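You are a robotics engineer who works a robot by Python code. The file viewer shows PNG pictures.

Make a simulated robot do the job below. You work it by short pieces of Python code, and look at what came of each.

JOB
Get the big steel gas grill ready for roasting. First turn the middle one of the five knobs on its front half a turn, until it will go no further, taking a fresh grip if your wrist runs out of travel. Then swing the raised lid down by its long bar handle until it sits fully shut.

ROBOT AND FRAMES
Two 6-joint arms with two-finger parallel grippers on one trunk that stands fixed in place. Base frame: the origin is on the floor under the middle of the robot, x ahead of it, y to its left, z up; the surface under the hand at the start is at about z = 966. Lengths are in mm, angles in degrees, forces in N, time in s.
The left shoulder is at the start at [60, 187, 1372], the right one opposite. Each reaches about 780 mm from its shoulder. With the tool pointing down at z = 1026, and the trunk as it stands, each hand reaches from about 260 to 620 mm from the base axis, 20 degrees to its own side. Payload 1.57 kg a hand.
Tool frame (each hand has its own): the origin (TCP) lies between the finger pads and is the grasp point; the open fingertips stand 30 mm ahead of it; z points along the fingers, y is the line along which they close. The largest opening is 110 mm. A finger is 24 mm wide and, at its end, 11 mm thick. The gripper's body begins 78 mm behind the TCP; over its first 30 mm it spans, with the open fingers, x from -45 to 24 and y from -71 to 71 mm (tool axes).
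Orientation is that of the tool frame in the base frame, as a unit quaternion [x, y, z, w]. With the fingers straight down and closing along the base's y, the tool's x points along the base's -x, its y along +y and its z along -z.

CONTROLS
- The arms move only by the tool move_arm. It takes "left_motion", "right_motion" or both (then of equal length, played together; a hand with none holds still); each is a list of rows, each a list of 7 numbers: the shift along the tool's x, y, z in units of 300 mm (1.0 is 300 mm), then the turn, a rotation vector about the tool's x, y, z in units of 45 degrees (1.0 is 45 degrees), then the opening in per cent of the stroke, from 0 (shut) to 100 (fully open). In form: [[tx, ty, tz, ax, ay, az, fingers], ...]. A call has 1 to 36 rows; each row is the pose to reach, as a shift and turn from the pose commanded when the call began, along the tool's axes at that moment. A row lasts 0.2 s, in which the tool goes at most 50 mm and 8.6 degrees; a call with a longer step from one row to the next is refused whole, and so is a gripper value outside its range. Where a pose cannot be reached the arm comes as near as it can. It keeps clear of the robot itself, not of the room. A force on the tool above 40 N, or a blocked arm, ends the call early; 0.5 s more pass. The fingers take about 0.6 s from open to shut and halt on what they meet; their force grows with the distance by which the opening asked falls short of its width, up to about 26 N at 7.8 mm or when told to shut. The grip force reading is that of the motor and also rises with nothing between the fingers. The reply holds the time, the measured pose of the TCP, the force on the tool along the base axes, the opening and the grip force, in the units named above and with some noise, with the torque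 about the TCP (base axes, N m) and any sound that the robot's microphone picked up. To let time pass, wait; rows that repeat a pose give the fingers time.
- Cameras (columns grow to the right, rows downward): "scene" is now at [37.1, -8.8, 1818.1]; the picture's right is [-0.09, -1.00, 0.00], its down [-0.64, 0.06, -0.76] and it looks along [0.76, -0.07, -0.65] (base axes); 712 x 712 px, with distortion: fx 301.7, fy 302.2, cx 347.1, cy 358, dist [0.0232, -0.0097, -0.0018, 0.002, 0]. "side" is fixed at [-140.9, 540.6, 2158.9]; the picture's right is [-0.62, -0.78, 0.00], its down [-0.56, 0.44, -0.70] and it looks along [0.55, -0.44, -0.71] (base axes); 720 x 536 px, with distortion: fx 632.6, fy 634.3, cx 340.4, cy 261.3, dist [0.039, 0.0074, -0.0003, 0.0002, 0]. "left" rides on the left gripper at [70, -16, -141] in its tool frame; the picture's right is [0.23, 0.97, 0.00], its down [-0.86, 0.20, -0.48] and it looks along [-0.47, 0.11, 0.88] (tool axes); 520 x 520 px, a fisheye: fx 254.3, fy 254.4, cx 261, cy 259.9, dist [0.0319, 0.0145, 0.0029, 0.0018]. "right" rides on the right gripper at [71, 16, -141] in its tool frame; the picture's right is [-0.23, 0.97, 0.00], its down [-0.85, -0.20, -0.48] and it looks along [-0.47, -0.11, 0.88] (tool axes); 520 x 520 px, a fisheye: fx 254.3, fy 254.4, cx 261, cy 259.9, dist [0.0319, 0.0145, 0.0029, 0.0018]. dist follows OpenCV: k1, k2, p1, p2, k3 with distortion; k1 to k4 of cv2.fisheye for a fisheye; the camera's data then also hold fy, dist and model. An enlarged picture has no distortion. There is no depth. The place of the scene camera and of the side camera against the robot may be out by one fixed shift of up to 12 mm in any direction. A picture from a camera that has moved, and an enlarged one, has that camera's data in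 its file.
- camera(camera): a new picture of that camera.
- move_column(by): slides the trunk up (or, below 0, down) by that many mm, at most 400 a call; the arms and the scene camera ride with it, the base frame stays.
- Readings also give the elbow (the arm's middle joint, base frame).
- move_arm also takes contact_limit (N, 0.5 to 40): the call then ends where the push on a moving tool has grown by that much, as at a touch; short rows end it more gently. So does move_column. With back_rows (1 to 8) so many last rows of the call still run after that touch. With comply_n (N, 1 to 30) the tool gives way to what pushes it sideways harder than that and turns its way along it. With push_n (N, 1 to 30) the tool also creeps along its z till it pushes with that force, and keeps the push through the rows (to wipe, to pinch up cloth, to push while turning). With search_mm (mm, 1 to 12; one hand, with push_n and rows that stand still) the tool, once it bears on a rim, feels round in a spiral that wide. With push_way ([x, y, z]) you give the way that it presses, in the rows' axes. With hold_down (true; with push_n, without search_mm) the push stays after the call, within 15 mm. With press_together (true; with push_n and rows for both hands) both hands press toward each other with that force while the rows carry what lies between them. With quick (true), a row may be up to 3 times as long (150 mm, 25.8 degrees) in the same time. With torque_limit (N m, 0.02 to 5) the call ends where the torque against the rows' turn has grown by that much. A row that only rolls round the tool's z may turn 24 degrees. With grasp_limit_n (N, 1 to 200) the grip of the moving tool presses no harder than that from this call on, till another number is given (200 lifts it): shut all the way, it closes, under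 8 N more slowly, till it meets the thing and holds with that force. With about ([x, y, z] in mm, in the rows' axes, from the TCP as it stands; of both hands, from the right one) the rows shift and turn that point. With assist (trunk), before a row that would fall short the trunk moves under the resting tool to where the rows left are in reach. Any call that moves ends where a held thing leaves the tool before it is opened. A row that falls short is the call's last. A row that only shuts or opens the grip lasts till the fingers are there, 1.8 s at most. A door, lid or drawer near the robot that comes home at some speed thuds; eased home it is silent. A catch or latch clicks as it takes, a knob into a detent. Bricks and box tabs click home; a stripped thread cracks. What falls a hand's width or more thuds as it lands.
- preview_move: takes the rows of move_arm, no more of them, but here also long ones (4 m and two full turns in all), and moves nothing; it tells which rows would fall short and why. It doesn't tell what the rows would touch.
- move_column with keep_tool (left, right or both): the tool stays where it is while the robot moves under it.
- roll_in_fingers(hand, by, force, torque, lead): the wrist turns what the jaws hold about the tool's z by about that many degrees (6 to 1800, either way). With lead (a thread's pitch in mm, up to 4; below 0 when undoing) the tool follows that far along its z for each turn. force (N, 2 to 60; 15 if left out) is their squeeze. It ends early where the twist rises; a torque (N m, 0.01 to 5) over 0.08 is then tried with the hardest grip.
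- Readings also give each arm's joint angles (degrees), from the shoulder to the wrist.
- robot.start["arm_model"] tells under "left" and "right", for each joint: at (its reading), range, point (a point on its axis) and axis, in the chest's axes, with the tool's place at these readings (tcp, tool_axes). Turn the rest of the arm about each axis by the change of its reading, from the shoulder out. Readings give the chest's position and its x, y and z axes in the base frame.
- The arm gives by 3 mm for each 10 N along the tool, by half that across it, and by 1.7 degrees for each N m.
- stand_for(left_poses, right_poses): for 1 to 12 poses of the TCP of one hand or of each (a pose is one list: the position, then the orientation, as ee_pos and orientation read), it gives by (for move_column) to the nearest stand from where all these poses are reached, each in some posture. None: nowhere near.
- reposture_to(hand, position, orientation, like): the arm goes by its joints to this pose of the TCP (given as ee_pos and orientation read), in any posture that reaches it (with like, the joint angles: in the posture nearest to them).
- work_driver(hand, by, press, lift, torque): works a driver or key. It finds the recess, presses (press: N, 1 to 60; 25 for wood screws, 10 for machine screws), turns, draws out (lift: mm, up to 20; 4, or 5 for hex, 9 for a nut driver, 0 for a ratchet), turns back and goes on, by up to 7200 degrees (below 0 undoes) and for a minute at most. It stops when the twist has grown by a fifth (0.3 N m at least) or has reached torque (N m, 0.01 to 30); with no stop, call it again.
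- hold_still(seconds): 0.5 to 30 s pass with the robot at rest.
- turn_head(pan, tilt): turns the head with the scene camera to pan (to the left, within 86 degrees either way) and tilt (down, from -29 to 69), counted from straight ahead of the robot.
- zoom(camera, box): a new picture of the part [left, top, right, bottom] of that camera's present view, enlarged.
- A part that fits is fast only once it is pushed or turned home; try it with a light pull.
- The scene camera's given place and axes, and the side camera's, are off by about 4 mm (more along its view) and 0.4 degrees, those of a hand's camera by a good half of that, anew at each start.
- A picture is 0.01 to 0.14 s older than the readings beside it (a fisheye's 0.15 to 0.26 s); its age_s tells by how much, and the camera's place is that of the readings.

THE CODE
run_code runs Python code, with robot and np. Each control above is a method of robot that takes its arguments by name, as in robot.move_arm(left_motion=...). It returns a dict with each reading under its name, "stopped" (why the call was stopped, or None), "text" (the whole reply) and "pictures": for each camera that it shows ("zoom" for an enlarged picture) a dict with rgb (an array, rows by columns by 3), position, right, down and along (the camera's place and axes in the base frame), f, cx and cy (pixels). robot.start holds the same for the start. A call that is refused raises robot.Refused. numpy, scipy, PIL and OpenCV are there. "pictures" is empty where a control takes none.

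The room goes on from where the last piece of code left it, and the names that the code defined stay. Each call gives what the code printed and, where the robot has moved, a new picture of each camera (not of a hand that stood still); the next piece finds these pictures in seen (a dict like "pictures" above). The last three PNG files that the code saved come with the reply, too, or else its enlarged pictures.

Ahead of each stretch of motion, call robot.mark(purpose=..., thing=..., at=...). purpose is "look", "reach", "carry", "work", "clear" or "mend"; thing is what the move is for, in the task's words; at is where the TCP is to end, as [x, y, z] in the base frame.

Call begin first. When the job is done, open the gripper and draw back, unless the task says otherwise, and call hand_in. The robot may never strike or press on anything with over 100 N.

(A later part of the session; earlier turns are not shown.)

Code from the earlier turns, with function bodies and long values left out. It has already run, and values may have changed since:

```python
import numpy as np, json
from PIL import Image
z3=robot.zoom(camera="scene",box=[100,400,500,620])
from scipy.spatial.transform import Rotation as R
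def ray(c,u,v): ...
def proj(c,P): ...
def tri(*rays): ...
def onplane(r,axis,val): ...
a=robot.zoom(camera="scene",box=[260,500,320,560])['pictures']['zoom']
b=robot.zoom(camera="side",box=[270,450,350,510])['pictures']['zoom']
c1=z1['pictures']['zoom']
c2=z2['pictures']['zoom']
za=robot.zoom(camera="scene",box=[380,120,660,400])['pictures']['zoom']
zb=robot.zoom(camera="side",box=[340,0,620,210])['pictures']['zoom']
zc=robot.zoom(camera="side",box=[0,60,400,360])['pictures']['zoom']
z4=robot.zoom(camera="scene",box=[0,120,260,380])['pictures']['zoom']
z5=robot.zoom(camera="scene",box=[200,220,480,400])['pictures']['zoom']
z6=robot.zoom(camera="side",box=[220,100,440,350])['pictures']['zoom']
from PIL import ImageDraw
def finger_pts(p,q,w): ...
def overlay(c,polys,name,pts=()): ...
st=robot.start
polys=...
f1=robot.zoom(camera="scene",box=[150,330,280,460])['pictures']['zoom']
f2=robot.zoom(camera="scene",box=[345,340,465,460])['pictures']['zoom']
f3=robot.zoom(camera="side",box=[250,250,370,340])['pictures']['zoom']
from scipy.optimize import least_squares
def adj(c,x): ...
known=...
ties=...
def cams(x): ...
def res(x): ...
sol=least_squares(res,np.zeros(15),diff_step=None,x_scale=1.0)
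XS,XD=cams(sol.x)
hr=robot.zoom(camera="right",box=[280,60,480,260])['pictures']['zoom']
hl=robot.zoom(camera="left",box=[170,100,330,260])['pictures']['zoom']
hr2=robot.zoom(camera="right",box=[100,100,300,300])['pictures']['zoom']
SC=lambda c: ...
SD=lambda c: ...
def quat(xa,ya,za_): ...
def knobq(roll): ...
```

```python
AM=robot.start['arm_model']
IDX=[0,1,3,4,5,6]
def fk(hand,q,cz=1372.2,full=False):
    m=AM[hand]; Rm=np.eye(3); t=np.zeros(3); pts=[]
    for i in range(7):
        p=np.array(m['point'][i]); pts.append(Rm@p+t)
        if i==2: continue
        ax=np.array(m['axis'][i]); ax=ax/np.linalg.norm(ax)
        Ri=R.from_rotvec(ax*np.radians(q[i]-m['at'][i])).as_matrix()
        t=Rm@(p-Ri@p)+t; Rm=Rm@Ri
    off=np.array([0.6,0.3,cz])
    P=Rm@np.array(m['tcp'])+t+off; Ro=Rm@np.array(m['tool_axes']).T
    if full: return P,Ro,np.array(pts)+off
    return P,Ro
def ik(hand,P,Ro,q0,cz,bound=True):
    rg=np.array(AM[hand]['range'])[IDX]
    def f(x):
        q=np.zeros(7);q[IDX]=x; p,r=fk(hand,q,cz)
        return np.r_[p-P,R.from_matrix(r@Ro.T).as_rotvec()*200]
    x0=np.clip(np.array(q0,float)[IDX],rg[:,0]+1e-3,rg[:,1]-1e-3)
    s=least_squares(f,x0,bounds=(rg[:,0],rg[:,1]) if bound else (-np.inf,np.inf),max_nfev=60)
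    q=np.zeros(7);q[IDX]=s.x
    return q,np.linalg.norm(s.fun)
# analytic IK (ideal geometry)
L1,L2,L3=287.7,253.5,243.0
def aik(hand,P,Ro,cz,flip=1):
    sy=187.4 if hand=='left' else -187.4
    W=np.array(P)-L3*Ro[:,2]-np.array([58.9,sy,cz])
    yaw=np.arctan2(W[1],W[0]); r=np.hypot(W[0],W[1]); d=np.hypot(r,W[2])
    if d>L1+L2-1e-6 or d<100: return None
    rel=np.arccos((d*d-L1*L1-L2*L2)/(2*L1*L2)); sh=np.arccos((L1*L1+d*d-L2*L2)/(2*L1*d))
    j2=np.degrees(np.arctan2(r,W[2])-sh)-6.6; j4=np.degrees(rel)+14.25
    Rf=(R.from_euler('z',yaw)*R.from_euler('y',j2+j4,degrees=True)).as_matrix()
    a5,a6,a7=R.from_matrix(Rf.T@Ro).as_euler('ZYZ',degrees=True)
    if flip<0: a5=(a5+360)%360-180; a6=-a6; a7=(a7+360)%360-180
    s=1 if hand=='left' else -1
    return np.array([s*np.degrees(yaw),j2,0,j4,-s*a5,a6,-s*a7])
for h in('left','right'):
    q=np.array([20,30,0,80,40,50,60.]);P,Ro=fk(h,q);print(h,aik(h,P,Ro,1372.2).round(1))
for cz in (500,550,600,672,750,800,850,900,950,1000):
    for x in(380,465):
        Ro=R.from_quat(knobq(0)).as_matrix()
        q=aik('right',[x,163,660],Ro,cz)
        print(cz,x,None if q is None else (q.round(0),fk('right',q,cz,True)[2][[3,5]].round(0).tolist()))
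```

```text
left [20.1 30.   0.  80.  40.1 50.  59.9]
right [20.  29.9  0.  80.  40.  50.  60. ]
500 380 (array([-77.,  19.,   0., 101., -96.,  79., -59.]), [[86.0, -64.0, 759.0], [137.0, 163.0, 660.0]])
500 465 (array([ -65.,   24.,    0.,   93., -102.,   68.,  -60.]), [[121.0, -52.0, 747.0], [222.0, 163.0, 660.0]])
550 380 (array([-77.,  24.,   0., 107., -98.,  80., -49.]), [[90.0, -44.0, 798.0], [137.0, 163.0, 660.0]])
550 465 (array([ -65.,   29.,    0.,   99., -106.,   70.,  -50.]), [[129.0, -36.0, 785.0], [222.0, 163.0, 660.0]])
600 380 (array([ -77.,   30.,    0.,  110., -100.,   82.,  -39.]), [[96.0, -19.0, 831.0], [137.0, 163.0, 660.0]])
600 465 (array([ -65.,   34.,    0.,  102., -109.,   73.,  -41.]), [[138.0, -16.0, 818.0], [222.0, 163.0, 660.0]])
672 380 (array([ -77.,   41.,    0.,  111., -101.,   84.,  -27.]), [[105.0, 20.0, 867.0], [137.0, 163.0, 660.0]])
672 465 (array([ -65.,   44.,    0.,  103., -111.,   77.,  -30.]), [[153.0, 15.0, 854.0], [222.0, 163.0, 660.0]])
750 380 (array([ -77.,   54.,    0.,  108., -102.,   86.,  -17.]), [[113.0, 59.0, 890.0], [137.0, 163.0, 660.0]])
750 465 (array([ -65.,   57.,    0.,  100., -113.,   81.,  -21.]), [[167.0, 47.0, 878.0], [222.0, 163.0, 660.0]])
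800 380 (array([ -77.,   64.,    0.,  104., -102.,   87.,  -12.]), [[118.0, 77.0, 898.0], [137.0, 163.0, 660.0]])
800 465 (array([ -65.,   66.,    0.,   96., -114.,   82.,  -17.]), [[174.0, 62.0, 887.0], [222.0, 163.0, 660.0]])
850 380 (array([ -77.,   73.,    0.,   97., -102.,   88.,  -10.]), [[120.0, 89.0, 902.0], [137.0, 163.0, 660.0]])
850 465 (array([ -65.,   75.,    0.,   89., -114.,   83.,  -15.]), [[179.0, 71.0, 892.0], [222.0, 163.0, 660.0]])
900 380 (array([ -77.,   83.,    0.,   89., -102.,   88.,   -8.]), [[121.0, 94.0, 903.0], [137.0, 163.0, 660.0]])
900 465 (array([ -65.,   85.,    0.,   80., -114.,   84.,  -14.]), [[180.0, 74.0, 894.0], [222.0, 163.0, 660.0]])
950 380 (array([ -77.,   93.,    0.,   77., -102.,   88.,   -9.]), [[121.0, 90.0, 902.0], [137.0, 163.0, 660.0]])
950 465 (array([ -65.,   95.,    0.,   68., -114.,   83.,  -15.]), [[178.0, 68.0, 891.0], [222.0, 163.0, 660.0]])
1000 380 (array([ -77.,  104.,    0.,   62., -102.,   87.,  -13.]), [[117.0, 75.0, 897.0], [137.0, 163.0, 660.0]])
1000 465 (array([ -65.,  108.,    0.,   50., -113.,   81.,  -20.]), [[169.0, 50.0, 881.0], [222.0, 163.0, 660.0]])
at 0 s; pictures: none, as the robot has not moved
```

```python
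H=np.array([1071.,1340.]); B0=np.array([496.,1754.])
def lid_pose(th,y,pitch,yaw,side,H=H,B0=B0):
    # th: degrees closed from the start; pitch: tool pitch down at the start; side: +-1 camera side
    Rl=R.from_euler('y',-th,degrees=True).as_matrix()
    P=np.array([H[0],y,H[1]])+Rl@np.array([B0[0]-H[0],0,B0[1]-H[1]])
    p=np.radians(pitch);w=np.radians(yaw)
    u=np.array([np.cos(p),0,-np.sin(p)]); yt=side*np.array([np.sin(p),0,np.cos(p)])
    zt=np.cos(w)*u+np.sin(w)*np.array([0,1.,0]); xt=np.cross(yt,zt)
    return P,Rl@np.array([xt,yt,zt]).T
print(lid_pose(0,0,30,0,1)[0],lid_pose(61,0,30,0,1)[0])
def margin(hand,q):
    rg=np.array(AM[hand]['range']); return min(min(q[i]-rg[i,0],rg[i,1]-q[i]) for i in (0,1,4,5))
def selfclear(hand,P,Ro,cz):
    W=P-L3*Ro[:,2]; out=[]
    for Q,r in((W,45),(P-150*Ro[:,2],45),(P-95*Ro[:,2],70)):
        lo=np.array([-150,-280,cz-330]);hi=np.array([150,280,cz-100])
        out.append(np.linalg.norm(np.maximum(np.maximum(lo-Q,Q-hi),0))-r)
        for sy in(187,-187): out.append(np.linalg.norm(Q-[58,sy,cz])-r-70)
        out.append(np.linalg.norm(Q-[20,0,np.clip(Q[2],cz-100,cz+480)])-r-70)
    return min(out)
import itertools,time
t0=time.time();out=[]
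ths=np.linspace(0,63,8)
for hand,y,pitch,yaw,cz in itertools.product(('left','right'),range(-100,451,50),(30,40,50,60,70,80,90),(-45,-30,-15,0,15,30,45),(1200,1250,1300,1350,1400,1450)):
    ms=[];ok=True
    for th in ths[[0,7,3,5,1,2,4,6]]:
        P,Ro=lid_pose(th,y,pitch,yaw,1); q=aik(hand,P,Ro,cz)
        if q is None or q[3]<25 or q[3]>144: ok=False;break
        m=max(margin(hand,q),margin(hand,aik(hand,P,Ro,cz,-1)))
        if m<0: ok=False;break
        ms.append((m,selfclear(hand,P,Ro,cz),q[3]))
    if ok:
        ms=np.array(ms); out.append((hand,y,pitch,yaw,cz,*ms.min(0).round(0)))
print(len(out),time.time()-t0)
for o in sorted(out,key=lambda o:-min(o[5]*3,o[6],(o[7]-20)*2))[:40]: print(o)
```

```text
[ 496.    0. 1754.] [ 430.1419096     0.         1037.80485118]
0 1.4773249626159668
at 0 s; pictures: none, as the robot has not moved
```

```python
def lid_pose2(th,y,phi,yaw,side,H=H,B0=B0):
    return lid_pose(th,y,phi+th,yaw,side,H,B0)
out=[];t0=time.time()
ths=[0,10,20,30,40,50,62]
for hand,y,yaw,cz in itertools.product(('left','right'),range(-100,451,50),(-40,-30,-15,0,15,30,40),(1300,1340,1380,1420)):
  for flip in(1,-1):
    rows=[];ok=True
    for th in ths:
        fe=[]
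        for phi in range(-10,75,5):
            if abs(61-th-phi)>55: continue
            P,Ro=lid_pose2(th,y,phi,yaw,1); q=aik(hand,P,Ro,cz,flip)
            if q is None or q[3]<35 or q[3]>141: continue
            if margin(hand,q)<6 or selfclear(hand,P,Ro,cz)<15: continue
            fe.append(phi)
        if not fe: ok=False;break
        rows.append((min(fe),max(fe),min(abs(p+th-36) for p in fe)))
    if ok: out.append((max(r[2] for r in rows),hand,y,yaw,cz,flip,[r[:2] for r in rows]))
print(len(out),time.time()-t0)
for h in('left','right'):
  for o in sorted([o for o in out if o[1]==h],key=lambda o:(o[0],abs(o[3])))[:18]: print(o)
for o in sorted([o for o in out if o[3]==0],key=lambda o:(o[0],abs(o[3])))[:18]: print(o)
```

```text
174 25.204080820083618
(16, 'left', 350, -15, 1420, 1, [(10, 20), (0, 50), (-10, 70), (15, 70), (-10, 70), (-10, 65), (-10, 50)])
(16, 'left', 300, -30, 1420, 1, [(10, 20), (0, 55), (-10, 70), (-10, 70), (-10, 70), (-10, 65), (-10, 50)])
(16, 'left', 250, -40, 1420, 1, [(10, 20), (0, 55), (-10, 70), (-10, 70), (-10, 70), (-10, 65), (-10, 50)])
(19, 'left', 400, 0, 1420, 1, [(10, 25), (0, 55), (-5, 70), (25, 70), (-10, 70), (-10, 65), (-10, 50)])
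(21, 'left', 400, 0, 1380, 1, [(10, 15), (0, 45), (-10, 70), (20, 70), (-10, 70), (-10, 65), (-10, 50)])
(21, 'left', 450, 0, 1420, 1, [(10, 15), (0, 45), (-10, 70), (-10, 70), (-10, 70), (-10, 65), (-10, 50)])
(21, 'left', 400, -15, 1420, 1, [(10, 15), (0, 45), (-10, 70), (-10, 70), (-10, 70), (-10, 65), (-5, 50)])
(21, 'left', 250, -30, 1380, 1, [(10, 15), (0, 50), (-10, 70), (25, 70), (-10, 70), (-10, 65), (-10, 50)])
(24, 'left', 450, 15, 1420, 1, [(10, 25), (0, 55), (0, 70), (30, 70), (-5, 70), (-5, 55), (-10, 40)])
(26, 'left', 450, 0, 1380, 1, [(10, 10), (0, 35), (-10, 70), (-10, 70), (-10, 70), (-10, 65), (-10, 50)])
(26, 'left', 350, -15, 1380, 1, [(10, 10), (0, 45), (-10, 70), (10, 70), (-10, 70), (-10, 65), (-10, 50)])
(26, 'left', 300, -30, 1380, 1, [(10, 10), (0, 45), (-10, 70), (-10, 70), (-10, 70), (-10, 65), (-10, 50)])
(26, 'left', 350, -30, 1420, 1, [(10, 10), (0, 45), (-10, 70), (-10, 70), (-10, 70), (-10, 65), (-5, 50)])
(26, 'left', 250, -40, 1380, 1, [(10, 10), (0, 45), (-10, 70), (-10, 70), (-10, 70), (-10, 65), (-10, 50)])
(26, 'left', 300, -40, 1420, 1, [(10, 10), (0, 45), (-10, 70), (-10, 70), (-10, 70), (-10, 65), (-5, 50)])
(29, 'left', 300, -15, 1420, 1, [(10, 25), (0, 60), (10, 70), (35, 70), (-10, 70), (-10, 65), (-10, 50)])
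(29, 'left', 250, -30, 1420, 1, [(10, 25), (0, 60), (0, 70), (35, 70), (-10, 70), (-10, 65), (-10, 50)])
(29, 'left', 200, -40, 1420, 1, [(10, 25), (0, 60), (0, 70), (35, 70), (-10, 70), (-10, 65), (-10, 50)])
(39, 'right', -100, -40, 1420, 1, [(10, 15), (0, 50), (-10, 70), (-10, 70), (25, 70), (25, 65), (-10, 50)])
(49, 'right', -100, -30, 1380, 1, [(10, 15), (0, 45), (-10, 70), (15, 70), (35, 70), (35, 65), (-10, 50)])
(49, 'right', -100, -30, 1420, 1, [(10, 25), (0, 55), (-10, 70), (25, 70), (35, 70), (35, 65), (-10, 50)])
(49, 'right', -50, -30, 1420, 1, [(10, 15), (0, 50), (-10, 70), (-5, 70), (25, 70), (35, 65), (-10, 50)])
(49, 'right', 200, 30, 1420, 1, [(10, 15), (0, 50), (-10, 70), (-5, 70), (25, 70), (35, 40), (-5, 25)])
(54, 'right', 50, 0, 1380, 1, [(10, 10), (0, 40), (-10, 70), (25, 70), (25, 70), (40, 65), (-10, 50)])
(54, 'right', -50, -15, 1380, 1, [(10, 15), (0, 45), (-10, 70), (25, 70), (45, 70), (40, 65), (-10, 50)])
(54, 'right', 0, -15, 1380, 1, [(10, 10), (0, 40), (-10, 70), (-10, 70), (15, 70), (40, 65), (-10, 50)])
(54, 'right', 100, 15, 1380, 1, [(10, 10), (0, 45), (-10, 70), (20, 70), (30, 70), (40, 65), (-10, 50)])
(59, 'right', 0, 0, 1380, 1, [(10, 15), (0, 45), (35, 70), (30, 70), (50, 70), (45, 65), (-10, 50)])
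(59, 'right', 0, 0, 1420, 1, [(10, 25), (0, 55), (15, 70), (35, 70), (50, 70), (45, 65), (-10, 50)])
(59, 'right', 50, 0, 1420, 1, [(10, 20), (0, 50), (-10, 70), (25, 70), (25, 70), (45, 65), (-10, 50)])
(59, 'right', 100, 0, 1420, 1, [(10, 15), (0, 45), (-10, 70), (20, 70), (35, 70), (45, 65), (-5, 50)])
(59, 'right', -50, -15, 1420, 1, [(10, 25), (0, 55), (0, 70), (30, 70), (45, 70), (45, 65), (-10, 50)])
(59, 'right', 0, -15, 1420, 1, [(10, 20), (0, 50), (-10, 70), (10, 70), (25, 70), (45, 65), (-10, 50)])
(59, 'right', 50, -15, 1420, 1, [(10, 10), (0, 40), (-10, 70), (20, 70), (35, 70), (45, 65), (-5, 50)])
(59, 'right', 50, 15, 1420, 1, [(10, 25), (0, 60), (10, 70), (40, 70), (55, 70), (45, 45), (-10, 35)])
(59, 'right', 100, 15, 1420, 1, [(10, 20), (0, 50), (-10, 70), (20, 70), (25, 70), (45, 65), (-10, 50)])
(19, 'left', 400, 0, 1420, 1, [(10, 25), (0, 55), (-5, 70), (25, 70), (-10, 70), (-10, 65), (-10, 50)])
(21, 'left', 400, 0, 1380, 1, [(10, 15), (0, 45), (-10, 70), (20, 70), (-10, 70), (-10, 65), (-10, 50)])
(21, 'left', 450, 0, 1420, 1, [(10, 15), (0, 45), (-10, 70), (-10, 70), (-10, 70), (-10, 65), (-10, 50)])
(26, 'left', 450, 0, 1380, 1, [(10, 10), (0, 35), (-10, 70), (-10, 70), (-10, 70), (-10, 65), (-10, 50)])
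(54, 'left', -50, 0, 1380, 1, [(10, 10), (0, 40), (-10, 70), (25, 70), (25, 70), (40, 65), (-10, 50)])
(54, 'left', 350, 0, 1340, 1, [(10, 10), (15, 40), (45, 70), (55, 70), (50, 70), (-5, 65), (-5, 50)])
(54, 'right', 50, 0, 1380, 1, [(10, 10), (0, 40), (-10, 70), (25, 70), (25, 70), (40, 65), (-10, 50)])
(59, 'left', -100, 0, 1420, 1, [(10, 15), (0, 45), (-10, 70), (20, 70), (35, 70), (45, 65), (-5, 50)])
(59, 'left', -50, 0, 1420, 1, [(10, 20), (0, 50), (-10, 70), (25, 70), (25, 70), (45, 65), (-10, 50)])
(59, 'left', 0, 0, 1380, 1, [(10, 15), (0, 45), (35, 70), (30, 70), (50, 70), (45, 65), (-10, 50)])
(59, 'left', 0, 0, 1420, 1, [(10, 25), (0, 55), (15, 70), (35, 70), (50, 70), (45, 65), (-10, 50)])
(59, 'left', 350, 0, 1380, 1, [(10, 20), (20, 50), (45, 70), (50, 70), (55, 70), (-5, 65), (-5, 50)])
(59, 'right', 0, 0, 1380, 1, [(10, 15), (0, 45), (35, 70), (30, 70), (50, 70), (45, 65), (-10, 50)])
(59, 'right', 0, 0, 1420, 1, [(10, 25), (0, 55), (15, 70), (35, 70), (50, 70), (45, 65), (-10, 50)])
(59, 'right', 50, 0, 1420, 1, [(10, 20), (0, 50), (-10, 70), (25, 70), (25, 70), (45, 65), (-10, 50)])
(59, 'right', 100, 0, 1420, 1, [(10, 15), (0, 45), (-10, 70), (20, 70), (35, 70), (45, 65), (-5, 50)])
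(64, 'left', 0, 0, 1340, 1, [(10, 10), (0, 35), (35, 70), (30, 70), (40, 70), (50, 65), (25, 50)])
(64, 'left', 350, 0, 1420, 1, [(10, 25), (25, 60), (45, 70), (40, 70), (60, 70), (-5, 65), (-10, 50)])
at 0 s; pictures: none, as the robot has not moved
```

```python
from scipy.spatial.transform import Slerp
cur=dict(robot.start)
def upd(r):
    global cur
    cur={**cur,**r}; return r
def pose(hand,s=None):
    s=s or cur
    return np.array(s[hand+'_ee_pos'],float),R.from_quat(s[hand+'_orientation']).as_matrix()
def rows_for(hand,path,base=None):
    p0,R0=base or pose(hand); rows=[]
    for P,Ro,g in path:
        rows.append([*(R0.T@(np.array(P)-p0)/300),*(np.degrees(R.from_matrix(R0.T@Ro).as_rotvec())/45),float(g)])
    return [[float(v) for v in r] for r in rows]
def steps(path,base):
    ps=[base]+[(p,r) for p,r,g in path]
    return (max(np.linalg.norm(np.array(a[0])-b[0]) for a,b in zip(ps[1:],ps)),
            max(np.degrees(R.from_matrix(a[1].T@b[1]).magnitude()) for a,b in zip(ps[1:],ps)))
def knobR(pitch=0,roll=0,yaw=0): # camera below at roll 0
    return (R.from_euler('z',yaw,degrees=True)*R.from_euler('y',90+pitch,degrees=True)*R.from_euler('z',roll,degrees=True)).as_matrix()
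print(knobR().round(2))
def ease(n,k=0.25):
    t=np.linspace(0,1,n*20+1); v=np.minimum(1,np.minimum(t,1-t)/k+0.05); s=np.cumsum(v); s=(s-s[0])/(s[-1]-s[0]); return s[20::20]
def cart(p0,R0,p1,R1,ss,g0,g1,bulge=(0,0,0)):
    sl=Slerp([0,1],R.from_matrix([R0,R1]))
    return [(np.array(p0)*(1-s)+np.array(p1)*s+4*s*(1-s)*np.array(bulge),sl(min(max(s,0),1)).as_matrix(),g0+(g1-g0)*s) for s in ss]
CZ=1372.2
for side in(1,-1):
    print('side',side)
    for th in (0,10,20,30,40,50,62):
        P,Ro=lid_pose2(th,350,20,-15,side); print(th,aik('left',P,Ro,1420).round(0))
pr,Rr=pose('right');pl,Rl=pose('left')
for dz in(740,780):
  pathR=cart(pr,Rr,[385,163,690+dz],knobR(30),np.linspace(0,1,11),100,50)
  for P,Ro,g in pathR: 
    q=aik('right',P,Ro,CZ);print(P.round(0),q.round(0))
  for P,Ro in(([410,163,660+dz],knobR(0)),([445,163,660+dz],knobR(0))): print(aik('right',P,Ro,CZ).round(0))
```

```text
[[ 0.  0.  1.]
 [ 0.  1.  0.]
 [-1.  0.  0.]]
side 1
0 [  46.   15.    0.   47.   59.   76. -138.]
10 [  56.   -3.    0.   95.   71.   72. -171.]
20 [ 64.  -4.   0. 123.  77.  72. 159.]
30 [ 69.  11.   0. 139.  85.  71. 127.]
40 [ 69.  40.   0. 140.  95.  71.  95.]
50 [ 65.  68.   0. 126. 103.  73.  81.]
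62 [ 55.  95.   0.  94. 112.  74.  86.]
side -1
0 [46. 15.  0. 47. 59. 76. 42.]
10 [56. -3.  0. 95. 71. 72.  9.]
20 [ 64.  -4.   0. 123.  77.  72. -21.]
30 [ 69.  11.   0. 139.  85.  71. -53.]
40 [ 69.  40.   0. 140.  95.  71. -85.]
50 [ 65.  68.   0. 126. 103.  73. -99.]
62 [ 55.  95.   0.  94. 112.  74. -94.]
[ 491. -187. 1295.] [-0. 34.  0. 77.  0. 70.  0.]
[ 480. -152. 1308.] [-5. 26.  0. 87. -1. 62.  5.]
[ 470. -117. 1322.] [-11.  19.   0.  95.  -3.  54.  12.]
[ 459.  -82. 1335.] [-18.  14.   0. 101.  -7.  48.  22.]
[ 449.  -47. 1349.] [-26.  10.   0. 105. -15.  44.  34.]
[ 438.  -12. 1362.] [-34.   8.   0. 108. -25.  42.  50.]
[ 427.   23. 1376.] [-43.   7.   0. 109. -36.  42.  66.]
[ 417.   58. 1389.] [-51.   8.   0. 108. -47.  45.  80.]
[ 406.   93. 1403.] [-59.  11.   0. 105. -56.  50.  92.]
[ 396.  128. 1416.] [-66.  15.   0. 101. -63.  56. 100.]
[ 385.  163. 1430.] [-72.  20.   0.  96. -68.  63. 105.]
[ -73.   36.    0.  109. -104.   80.  146.]
[ -68.   37.    0.  105. -108.   77.  145.]
[ 491. -187. 1295.] [-0. 34.  0. 77.  0. 70.  0.]
[ 480. -152. 1312.] [-5. 25.  0. 86. -1. 62.  5.]
[ 470. -117. 1330.] [-11.  19.   0.  94.  -3.  56.  12.]
[ 459.  -82. 1347.] [-18.  13.   0.  99.  -7.  51.  22.]
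[ 449.  -47. 1365.] [-26.   9.   0. 103. -14.  47.  33.]
[ 438.  -12. 1382.] [-34.   7.   0. 105. -23.  46.  47.]
[ 427.   23. 1400.] [-43.   6.   0. 105. -33.  47.  61.]
[ 417.   58. 1417.] [-51.   7.   0. 103. -43.  50.  74.]
[ 406.   93. 1435.] [-59.   9.   0. 100. -52.  55.  85.]
[ 396.  128. 1452.] [-66.  13.   0.  96. -58.  60.  92.]
[ 385.  163. 1470.] [-72.  18.   0.  89. -64.  66.  97.]
[ -73.   30.    0.  107. -103.   79.  139.]
[ -68.   32.    0.  104. -106.   75.  138.]
at 0 s; pictures: none, as the robot has not moved
```

```python
def body_pts(hand,P,Ro,w,cz):
    q=aik(hand,P,Ro,cz); _,_,J=fk(hand,q,cz,True)
    pts=[(J[3],60),(J[5],48),((J[3]+J[5])/2,48),(J[6],42),(P+Ro@[71,0,-141],28)]
    for x in(-12,12):
        for s in(1,-1): pts.append((P+Ro@[x,s*(w/2+11),30],0))
    for x in(-45,24):
        for s in(1,-1):
            for z in(-78,-130): pts.append((P+Ro@[x,s*75,z],0))
    return q,pts
def maxx(hand,P,Ro,w,cz):
    q,pts=body_pts(hand,P,Ro,w,cz); k=max(pts,key=lambda a:a[0][0]+a[1]); return q.round(0),round(k[0][0]+k[1]),round(k[0][2])
_,RL=lid_pose2(0,350,25,-15,-1)
PLpark=np.array([350,520,CZ+235])
N=16; ss=ease(N)
pathL=cart(pl,Rl,PLpark,RL,ss,100,65,bulge=(0,25,-25))
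DZ=770
pathR=cart(pr,Rr,[375,163,690+DZ],knobR(30),ss,100,50)
for (P,Ro,g),(P2,R2,g2) in zip(pathL,pathR):
    print(P.round(0),*maxx('left',P,Ro,g*1.1,CZ),'|',*maxx('right',P2,R2,g2*1.1,CZ))
print(steps(pathL,(pl,Rl)),steps(pathR,(pr,Rr)))
pv=robot.preview_move(left_motion=rows_for('left',pathL),right_motion=rows_for('right',pathR)); print(pv['text'])
ext=[(np.array([410,163,660+DZ]),knobR(0),50),(np.array([445,163,660+DZ]),knobR(0),50)]+[(np.array([445,163,660+DZ]),knobR(0,-r),50) for r in(45,90,135,190)]+[(np.array([400,163,660+DZ]),knobR(0,-180),50)]
pv=robot.preview_move(left_motion=rows_for('left',pathL+[pathL[-1]]*len(ext)),right_motion=rows_for('right',pathR+ext)); print(pv['text'])
```

```text
[ 389.  195. 1453.] [ 2.  9.  0. 78.  1. 93. -1.] 434 1533 | [-1. 32.  0. 78. -0. 69.  1.] 534 1541
[ 388.  210. 1455.] [ 6.  8.  0. 79.  3. 91. -3.] 434 1539 | [-2. 29.  0. 82. -0. 66.  2.] 526 1383
[ 385.  233. 1459.] [13.  7.  0. 80.  7. 90. -5.] 433 1548 | [-5. 25.  0. 87. -1. 62.  6.] 515 1394
[ 382.  263. 1465.] [22.  6.  0. 80. 12. 90. -9.] 431 1561 | [-10.  20.   0.  93.  -2.  57.  11.] 500 1409
[ 379.  294. 1473.] [ 31.   7.   0.  79.  18.  90. -12.] 426 1575 | [-15.  15.   0.  98.  -5.  52.  18.] 483 1425
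[ 376.  324. 1483.] [ 40.   8.   0.  77.  24.  92. -14.] 420 1589 | [-21.  11.   0. 102. -10.  48.  26.] 473 1327
[ 373.  353. 1493.] [ 48.  11.   0.  74.  30.  94. -14.] 418 1496 | [-28.   8.   0. 105. -16.  46.  37.] 466 1342
[ 370.  380. 1505.] [ 54.  13.   0.  70.  35.  97. -13.] 418 1514 | [-35.   6.   0. 106. -24.  45.  49.] 458 1358
[ 366.  406. 1518.] [ 60.  16.   0.  66.  41.  99. -11.] 418 1532 | [-42.   5.   0. 107. -33.  45.  61.] 450 1373
[ 363.  431. 1533.] [ 65.  20.   0.  62.  46. 101.  -7.] 416 1551 | [-49.   6.   0. 106. -41.  48.  72.] 442 1389
[ 360.  454. 1549.] [ 69.  23.   0.  57.  52. 102.  -2.] 413 1570 | [-56.   7.   0. 104. -48.  51.  82.] 434 1405
[ 357.  476. 1566.] [ 73.  25.   0.  52.  57. 103.   4.] 410 1590 | [-62.  10.   0. 102. -55.  56.  90.] 426 1421
[ 354.  496. 1582.] [ 76.  28.   0.  48.  62. 103.  11.] 406 1609 | [-67.  13.   0.  98. -59.  60.  95.] 418 1435
[ 352.  509. 1595.] [ 77.  29.   0.  46.  65. 102.  16.] 402 1623 | [-71.  15.   0.  95. -63.  63.  98.] 412 1446
[ 351.  517. 1604.] [ 78.  30.   0.  44.  67. 102.  19.] 400 1632 | [-72.  17.   0.  93. -64.  65.  99.] 408 1453
[ 350.  520. 1607.] [ 79.  30.   0.  44.  68. 101.  20.] 399 1636 | [-73.  18.   0.  92. -65.  66. 100.] 407 1455
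(np.float64(32.392764893199434), np.float64(8.094316798770185)) (np.float64(32.61141879451017), np.float64(4.861112414243398))
every row is in reach
right hand would fall short: row 22, 23 (row 22: joint 6 at its end (1 is at the shoulder); short by 2.0 mm and 89.0 degrees; another posture of the arm reaches the last pose; with assist the robot looks for a place from which the rows are in reach)
at 0 s; pictures: scene, side
```

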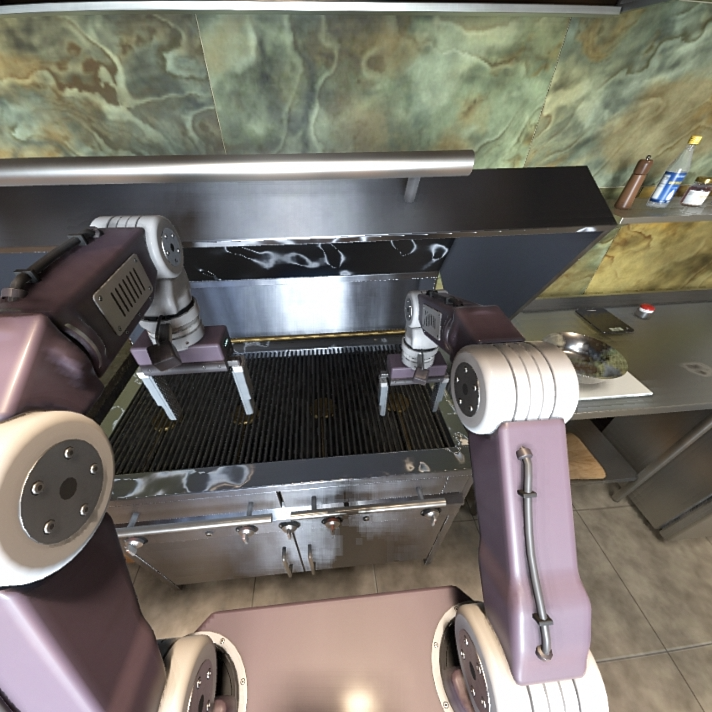

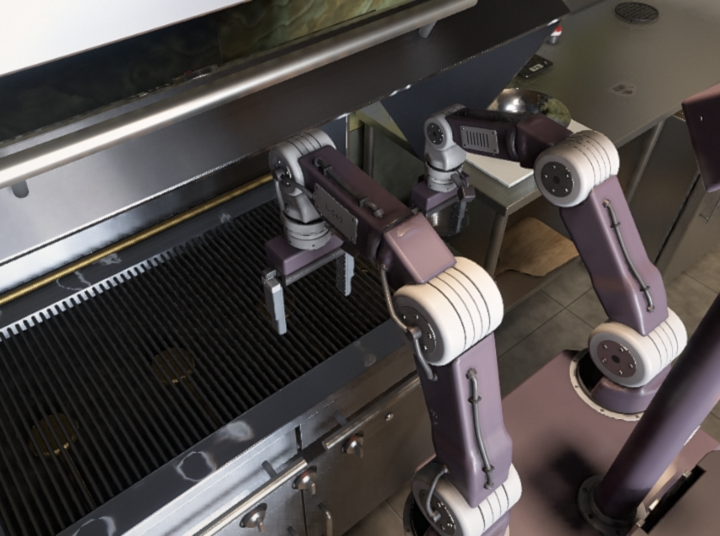

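```python
PLpark=np.array([355,500,CZ+220])
pathL=cart(pl,Rl,PLpark,RL,ss,100,65,bulge=(0,25,-25))
ext=[(np.array([410,163,660+DZ]),knobR(0),50),(np.array([450,163,660+DZ]),knobR(0),50)]+[(np.array([450,163,660+DZ]),knobR(0,-r),50) for r in(45,90,135)]
pv=robot.preview_move(left_motion=rows_for('left',pathL+[pathL[-1]]*len(ext)),right_motion=rows_for('right',pathR+ext)); print(pv['text'])
if pv['text'].startswith('every row'):
    robot.mark(purpose="reach",thing="middle knob",at=[375,163,690+DZ])
    r=upd(robot.move_arm(left_motion=rows_for('left',pathL),right_motion=rows_for('right',pathR))); print(r['text'])
```

```text
every row is in reach
time_s: 4.5
left_ee_pos: [352.1, 497.0, 1593.9]
left_orientation: [-0.542, 0.642, -0.454, 0.297]
left_contact_force: [0.1, -0.5, -0.2]
left_torque: [0.01, 0.02, -0.03]
left_gripper_width: 72.2
left_gripper_force: 0.0
left_joint angles: [77.7, 21.3, 0.0, 60.4, 66.3, 97.2, 12.7]
left_elbow: [87.4, 317.7, 1624.4]
right_ee_pos: [373.4, 162.8, 1462.3]
right_orientation: [0.0, 0.866, -0.002, 0.5]
right_contact_force: [0.5, -0.5, 0.0]
right_torque: [0.05, -0.01, 0.01]
right_gripper_width: 54.9
right_gripper_force: 0.1
right_joint angles: [-73.7, 16.8, 0.0, 92.7, -65.0, 66.9, 99.9]
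right_elbow: [90.1, -77.3, 1634.7]
left joints allow a turn about the tool's z of: [180.0, -160.0]
right joints allow a turn about the tool's z of: [70.0, -270.0]
trunk travel left (down, up): [-900.0, 90.0]
chest position: [-0.6, 2.4, 1372.5]
chest axes: [[1.0, 0.0, 0.0001], [0.0, 1.0, -0.0017], [-0.0001, 0.0017, 1.0]]
head pan, tilt: [-5.3, 40.1]
at 4 s; pictures: scene, right, left, side
```

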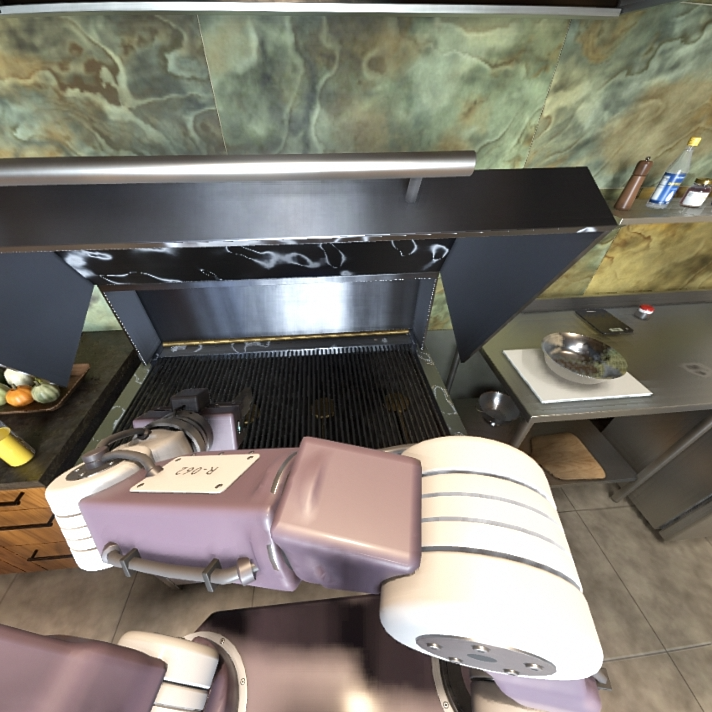

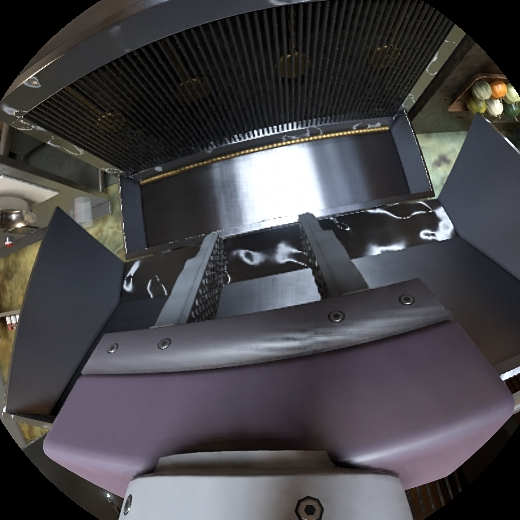

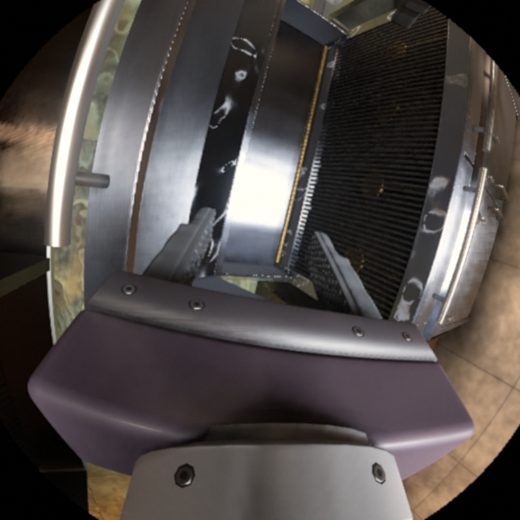

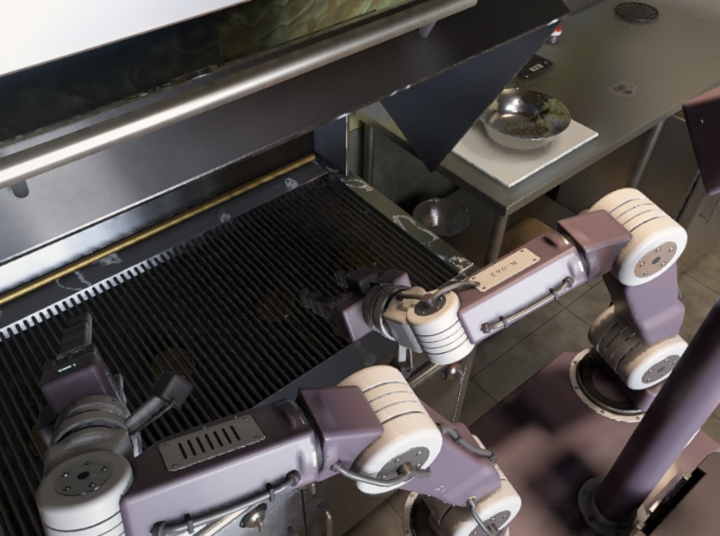

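```python
P1={k:dict(v) for k,v in seen.items()}
g1=robot.zoom(camera="scene",box=[400,220,560,380])['pictures']['zoom']
g2=robot.zoom(camera="side",box=[290,70,480,212])['pictures']['zoom']
g3=robot.zoom(camera="right",box=[20,150,190,320])['pictures']['zoom']
```

```text
at 4 s; pictures: 034_zoom.png, 035_zoom.png, 036_zoom.png
```

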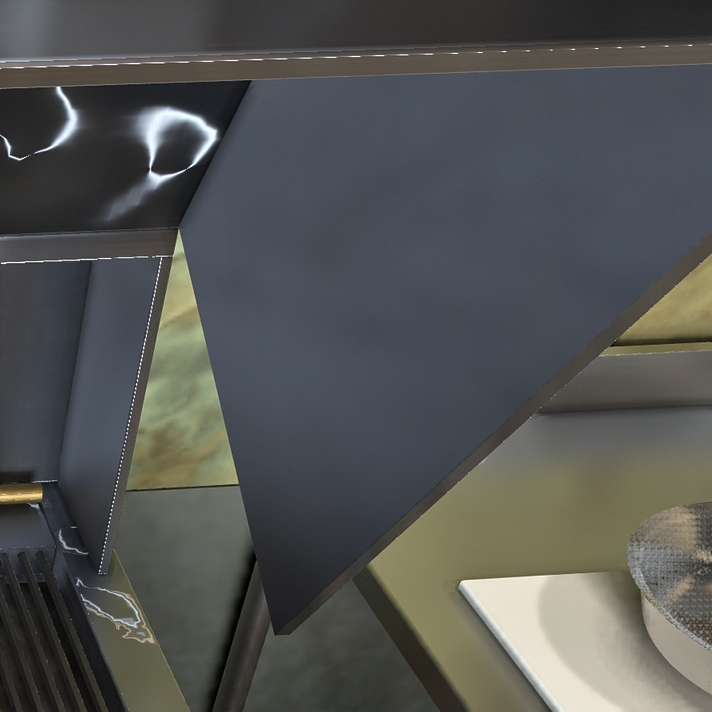

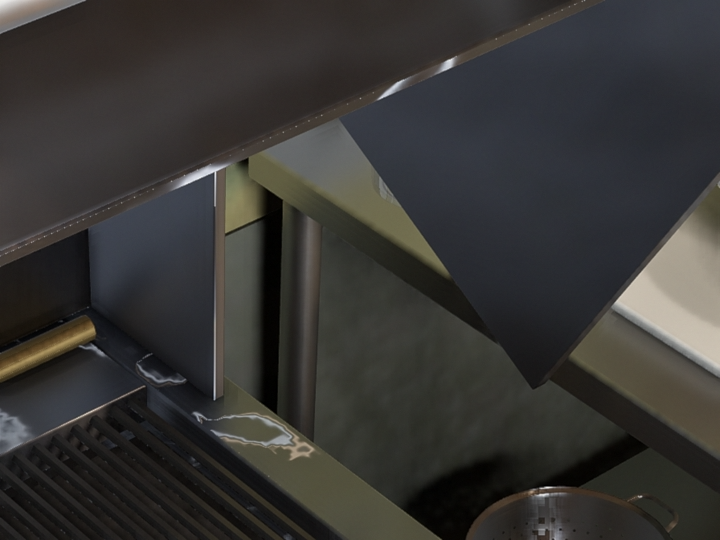

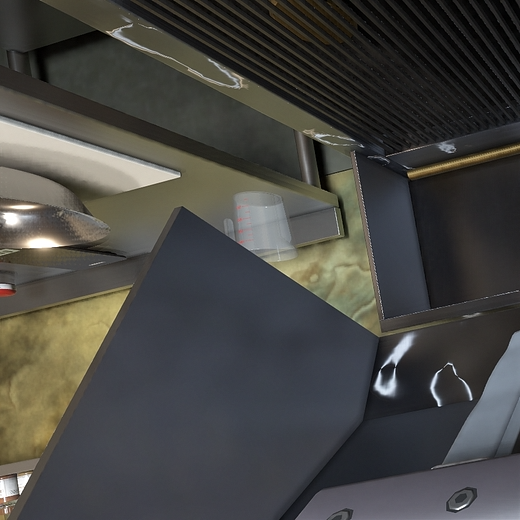

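```python
g4=robot.zoom(camera="right",box=[370,90,520,260])['pictures']['zoom']
g5=robot.zoom(camera="left",box=[20,130,170,280])['pictures']['zoom']
g6=robot.zoom(camera="scene",box=[20,240,180,400])['pictures']['zoom']
```

```text
at 4 s; pictures: 037_zoom.png, 038_zoom.png, 039_zoom.png
```

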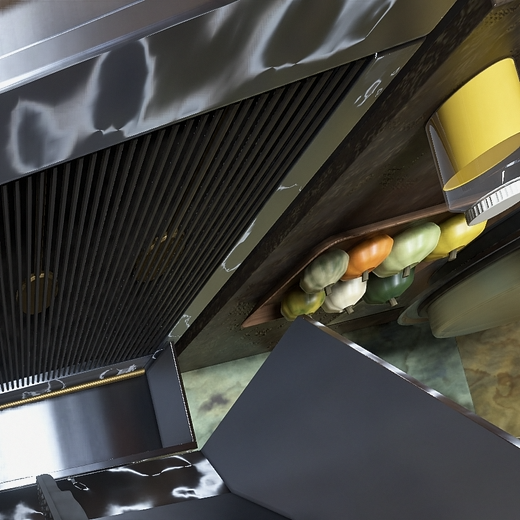

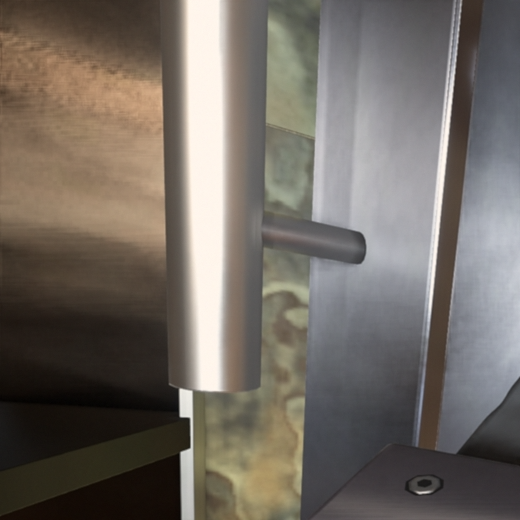

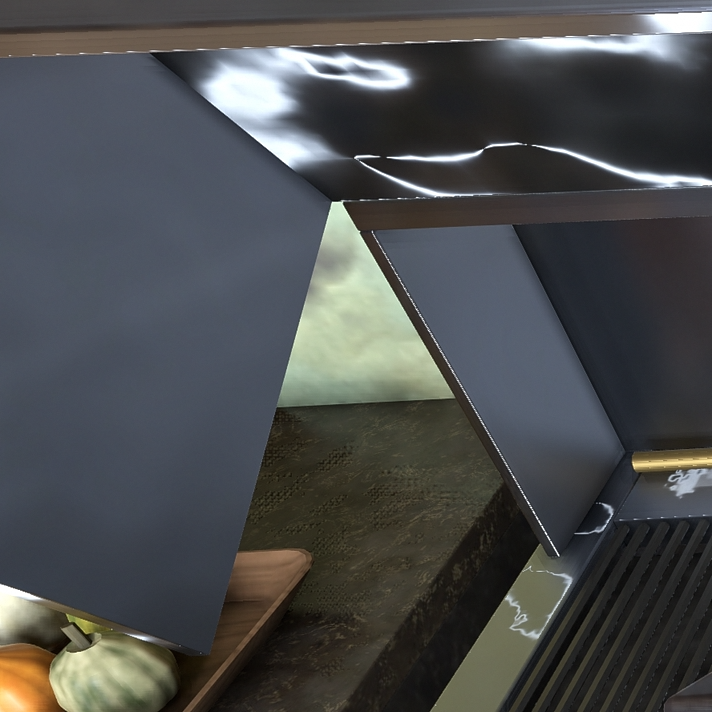

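```python
print('R low corner',tri(ray(SC(g1),275,634),ray(SD(g2),533,388),ray(g3,183,206)))
print('R hinge corner',tri(ray(SC(g1),179,229),ray(g3,380,337)))
print('R back wall foot',tri(ray(SC(g1),103,573),ray(SD(g2),218,399),ray(g3,353,151)))
print('R back wall top front',tri(ray(SC(g1),171,257),ray(g3,380,320)))
print('L low corner',tri(ray(SC(g6),209,654),ray(g4,300,316)))
print('L hinge corner',tri(ray(SC(g6),332,202),ray(g4,200,451)))
print('L wall foot',tri(ray(SC(g6),553,556),ray(g4,170,342)))
print('front corner R',tri(ray(SC(za),600,268),ray(SD(zb),591,36),ray(P1['right'],2,412)))
print('post L base',tri(ray(SD(zc),38,236),ray(g5,358,247)))
# bar axis from silhouettes (bar along y): each view gives a line in x-z
def line2(c,uvs):
    an=[]
    for uv in uvs:
        o,d=ray(c,*uv); an.append(np.arctan2(d[2],d[0]))
    return o[[0,2]],np.mean(an),abs(an[0]-an[1])/2
Ls=[line2(SC(za),[(100,79),(100,142)]),line2(SC(z4),[(356,102),(356,175)]),line2(g5,[(165,200),(263,200)]),line2(SD(zc),[(300,84),(320,134)])]
A=np.array([[-np.sin(a),np.cos(a)] for o,a,h in Ls]); bb=np.array([A[i]@Ls[i][0] for i in range(len(Ls))])
B=np.linalg.lstsq(A,bb,rcond=None)[0]; print('bar',B,A@B-bb,[np.linalg.norm(B-o)*np.sin(h) for o,a,h in Ls])
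print('bar left end',onplane(ray(g5,214,388),2,B[1]))
```

```text
R low corner (array([ 731.6, -428.5, 1182.5]), [0.5, 1.8, 1.3])
R hinge corner (array([1037.6, -425.7, 1350.4]), [0.8, 0.8])
R back wall foot (array([1066.5, -432.2,  972.9]), [1.6, 3.2, 2.2])
R back wall top front (array([1057. , -432.9, 1315.9]), [0.1, 0.1])
L low corner (array([ 714. ,  736.6, 1196.8]), [0.4, 0.4])
L hinge corner (array([1018.2,  734.8, 1358.3]), [0.7, 0.7])
L wall foot (array([1037.7,  735.5,  994.9]), [2.7, 2.7])
front corner R (array([ 475. , -446.4, 1669.7]), [4.0, 0.3, 3.7])
post L base (array([ 536. ,  475.5, 1702.9]), [1.5, 1.5])
bar [ 494.01462331 1749.02573304] [-3.61423515 -2.85338077  3.70805794  3.37128935] [np.float64(13.529094847943234), np.float64(13.847634586641176), np.float64(13.607299436871228), np.float64(16.73787435246127)]
bar left end [ 505.4  546.1 1749. ]
at 4 s; pictures: none, as the robot has not moved
```

```python
robot.mark(purpose="reach",thing="middle knob",at=[374,163,692])
r=upd(robot.move_column(by=-385)); print(r['stopped'],r['right_ee_pos'],r['left_ee_pos'],r['right_contact_force'],r['left_contact_force'])
if r['stopped'] is None:
    r=upd(robot.move_column(by=-385)); print(r['text'])
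```

```text
None [372.4, 162.8, 1076.2] [353.3, 496.6, 1209.8] [0.0, 0.6, -0.4] [-0.6, -0.6, -0.5]
time_s: 15.2
left_ee_pos: [352.8, 496.4, 824.1]
left_orientation: [-0.542, 0.642, -0.454, 0.297]
left_contact_force: [0.3, 0.3, 0.6]
left_torque: [0.01, 0.02, -0.02]
left_gripper_width: 72.2
left_gripper_force: 0.1
left_joint angles: [77.7, 21.4, 0.0, 60.3, 66.3, 97.2, 12.7]
left_elbow: [88.2, 318.2, 857.6]
right_ee_pos: [373.1, 162.0, 692.6]
right_orientation: [0.001, 0.865, -0.002, 0.502]
right_contact_force: [-0.1, -0.3, -0.2]
right_torque: [0.02, -0.04, -0.04]
right_gripper_width: 54.9
right_gripper_force: 0.1
right_joint angles: [-73.8, 17.0, 0.0, 92.4, -64.9, 67.0, 99.9]
right_elbow: [92.3, -76.3, 867.8]
trunk travel left (down, up): [-130.0, 860.0]
chest position: [-0.2, 1.3, 602.0]
chest axes: [[1.0, 0.0, 0.0001], [0.0, 1.0, -0.0018], [-0.0001, 0.0018, 1.0]]
head pan, tilt: [-5.3, 40.1]
at 15 s; pictures: scene, right, left, side
```

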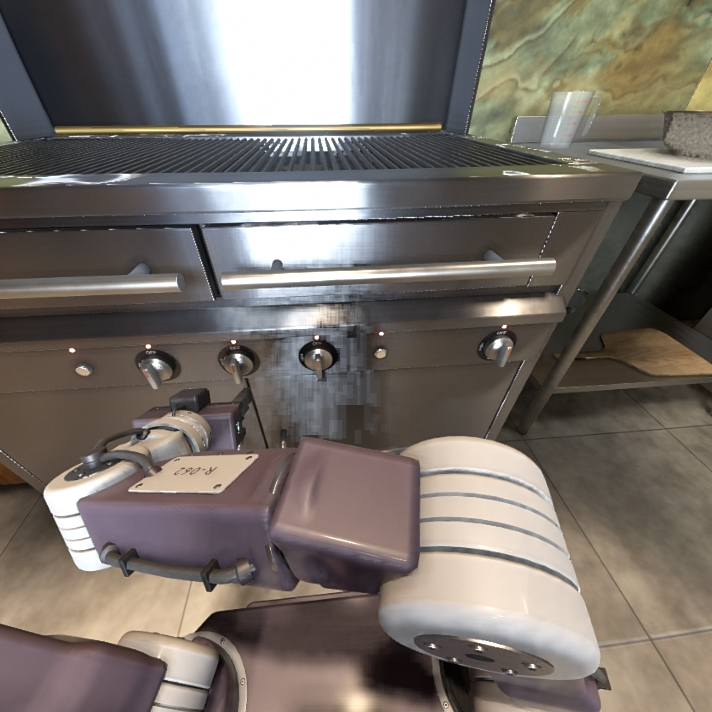

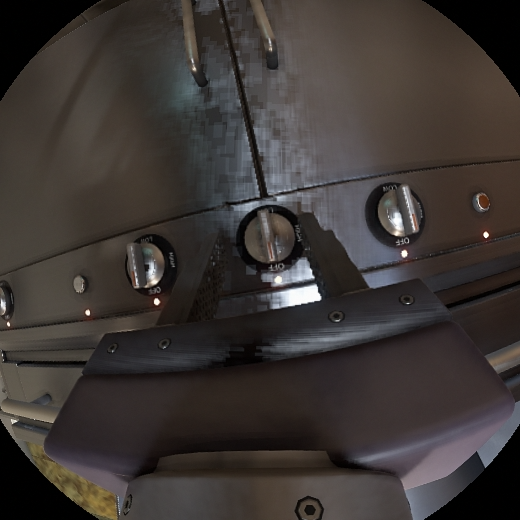

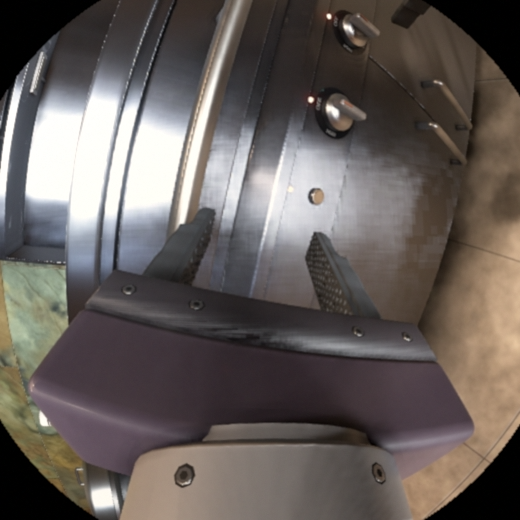

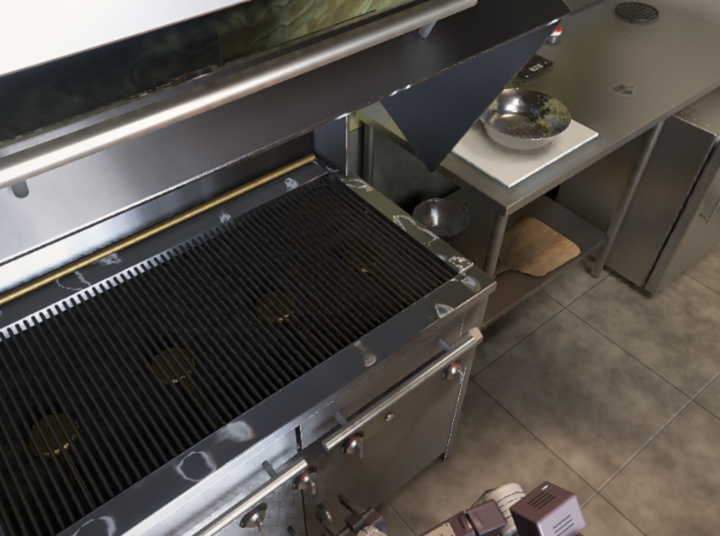

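```python
P2={k:dict(v) for k,v in seen.items()}
k1=robot.zoom(camera="right",box=[220,190,320,290])['pictures']['zoom']
k2=robot.zoom(camera="scene",box=[203,328,273,398])['pictures']['zoom']
k3=robot.zoom(camera="left",box=[305,0,395,90])['pictures']['zoom']
```

```text
at 15 s; pictures: 043_zoom.png, 044_zoom.png, 045_zoom.png
```

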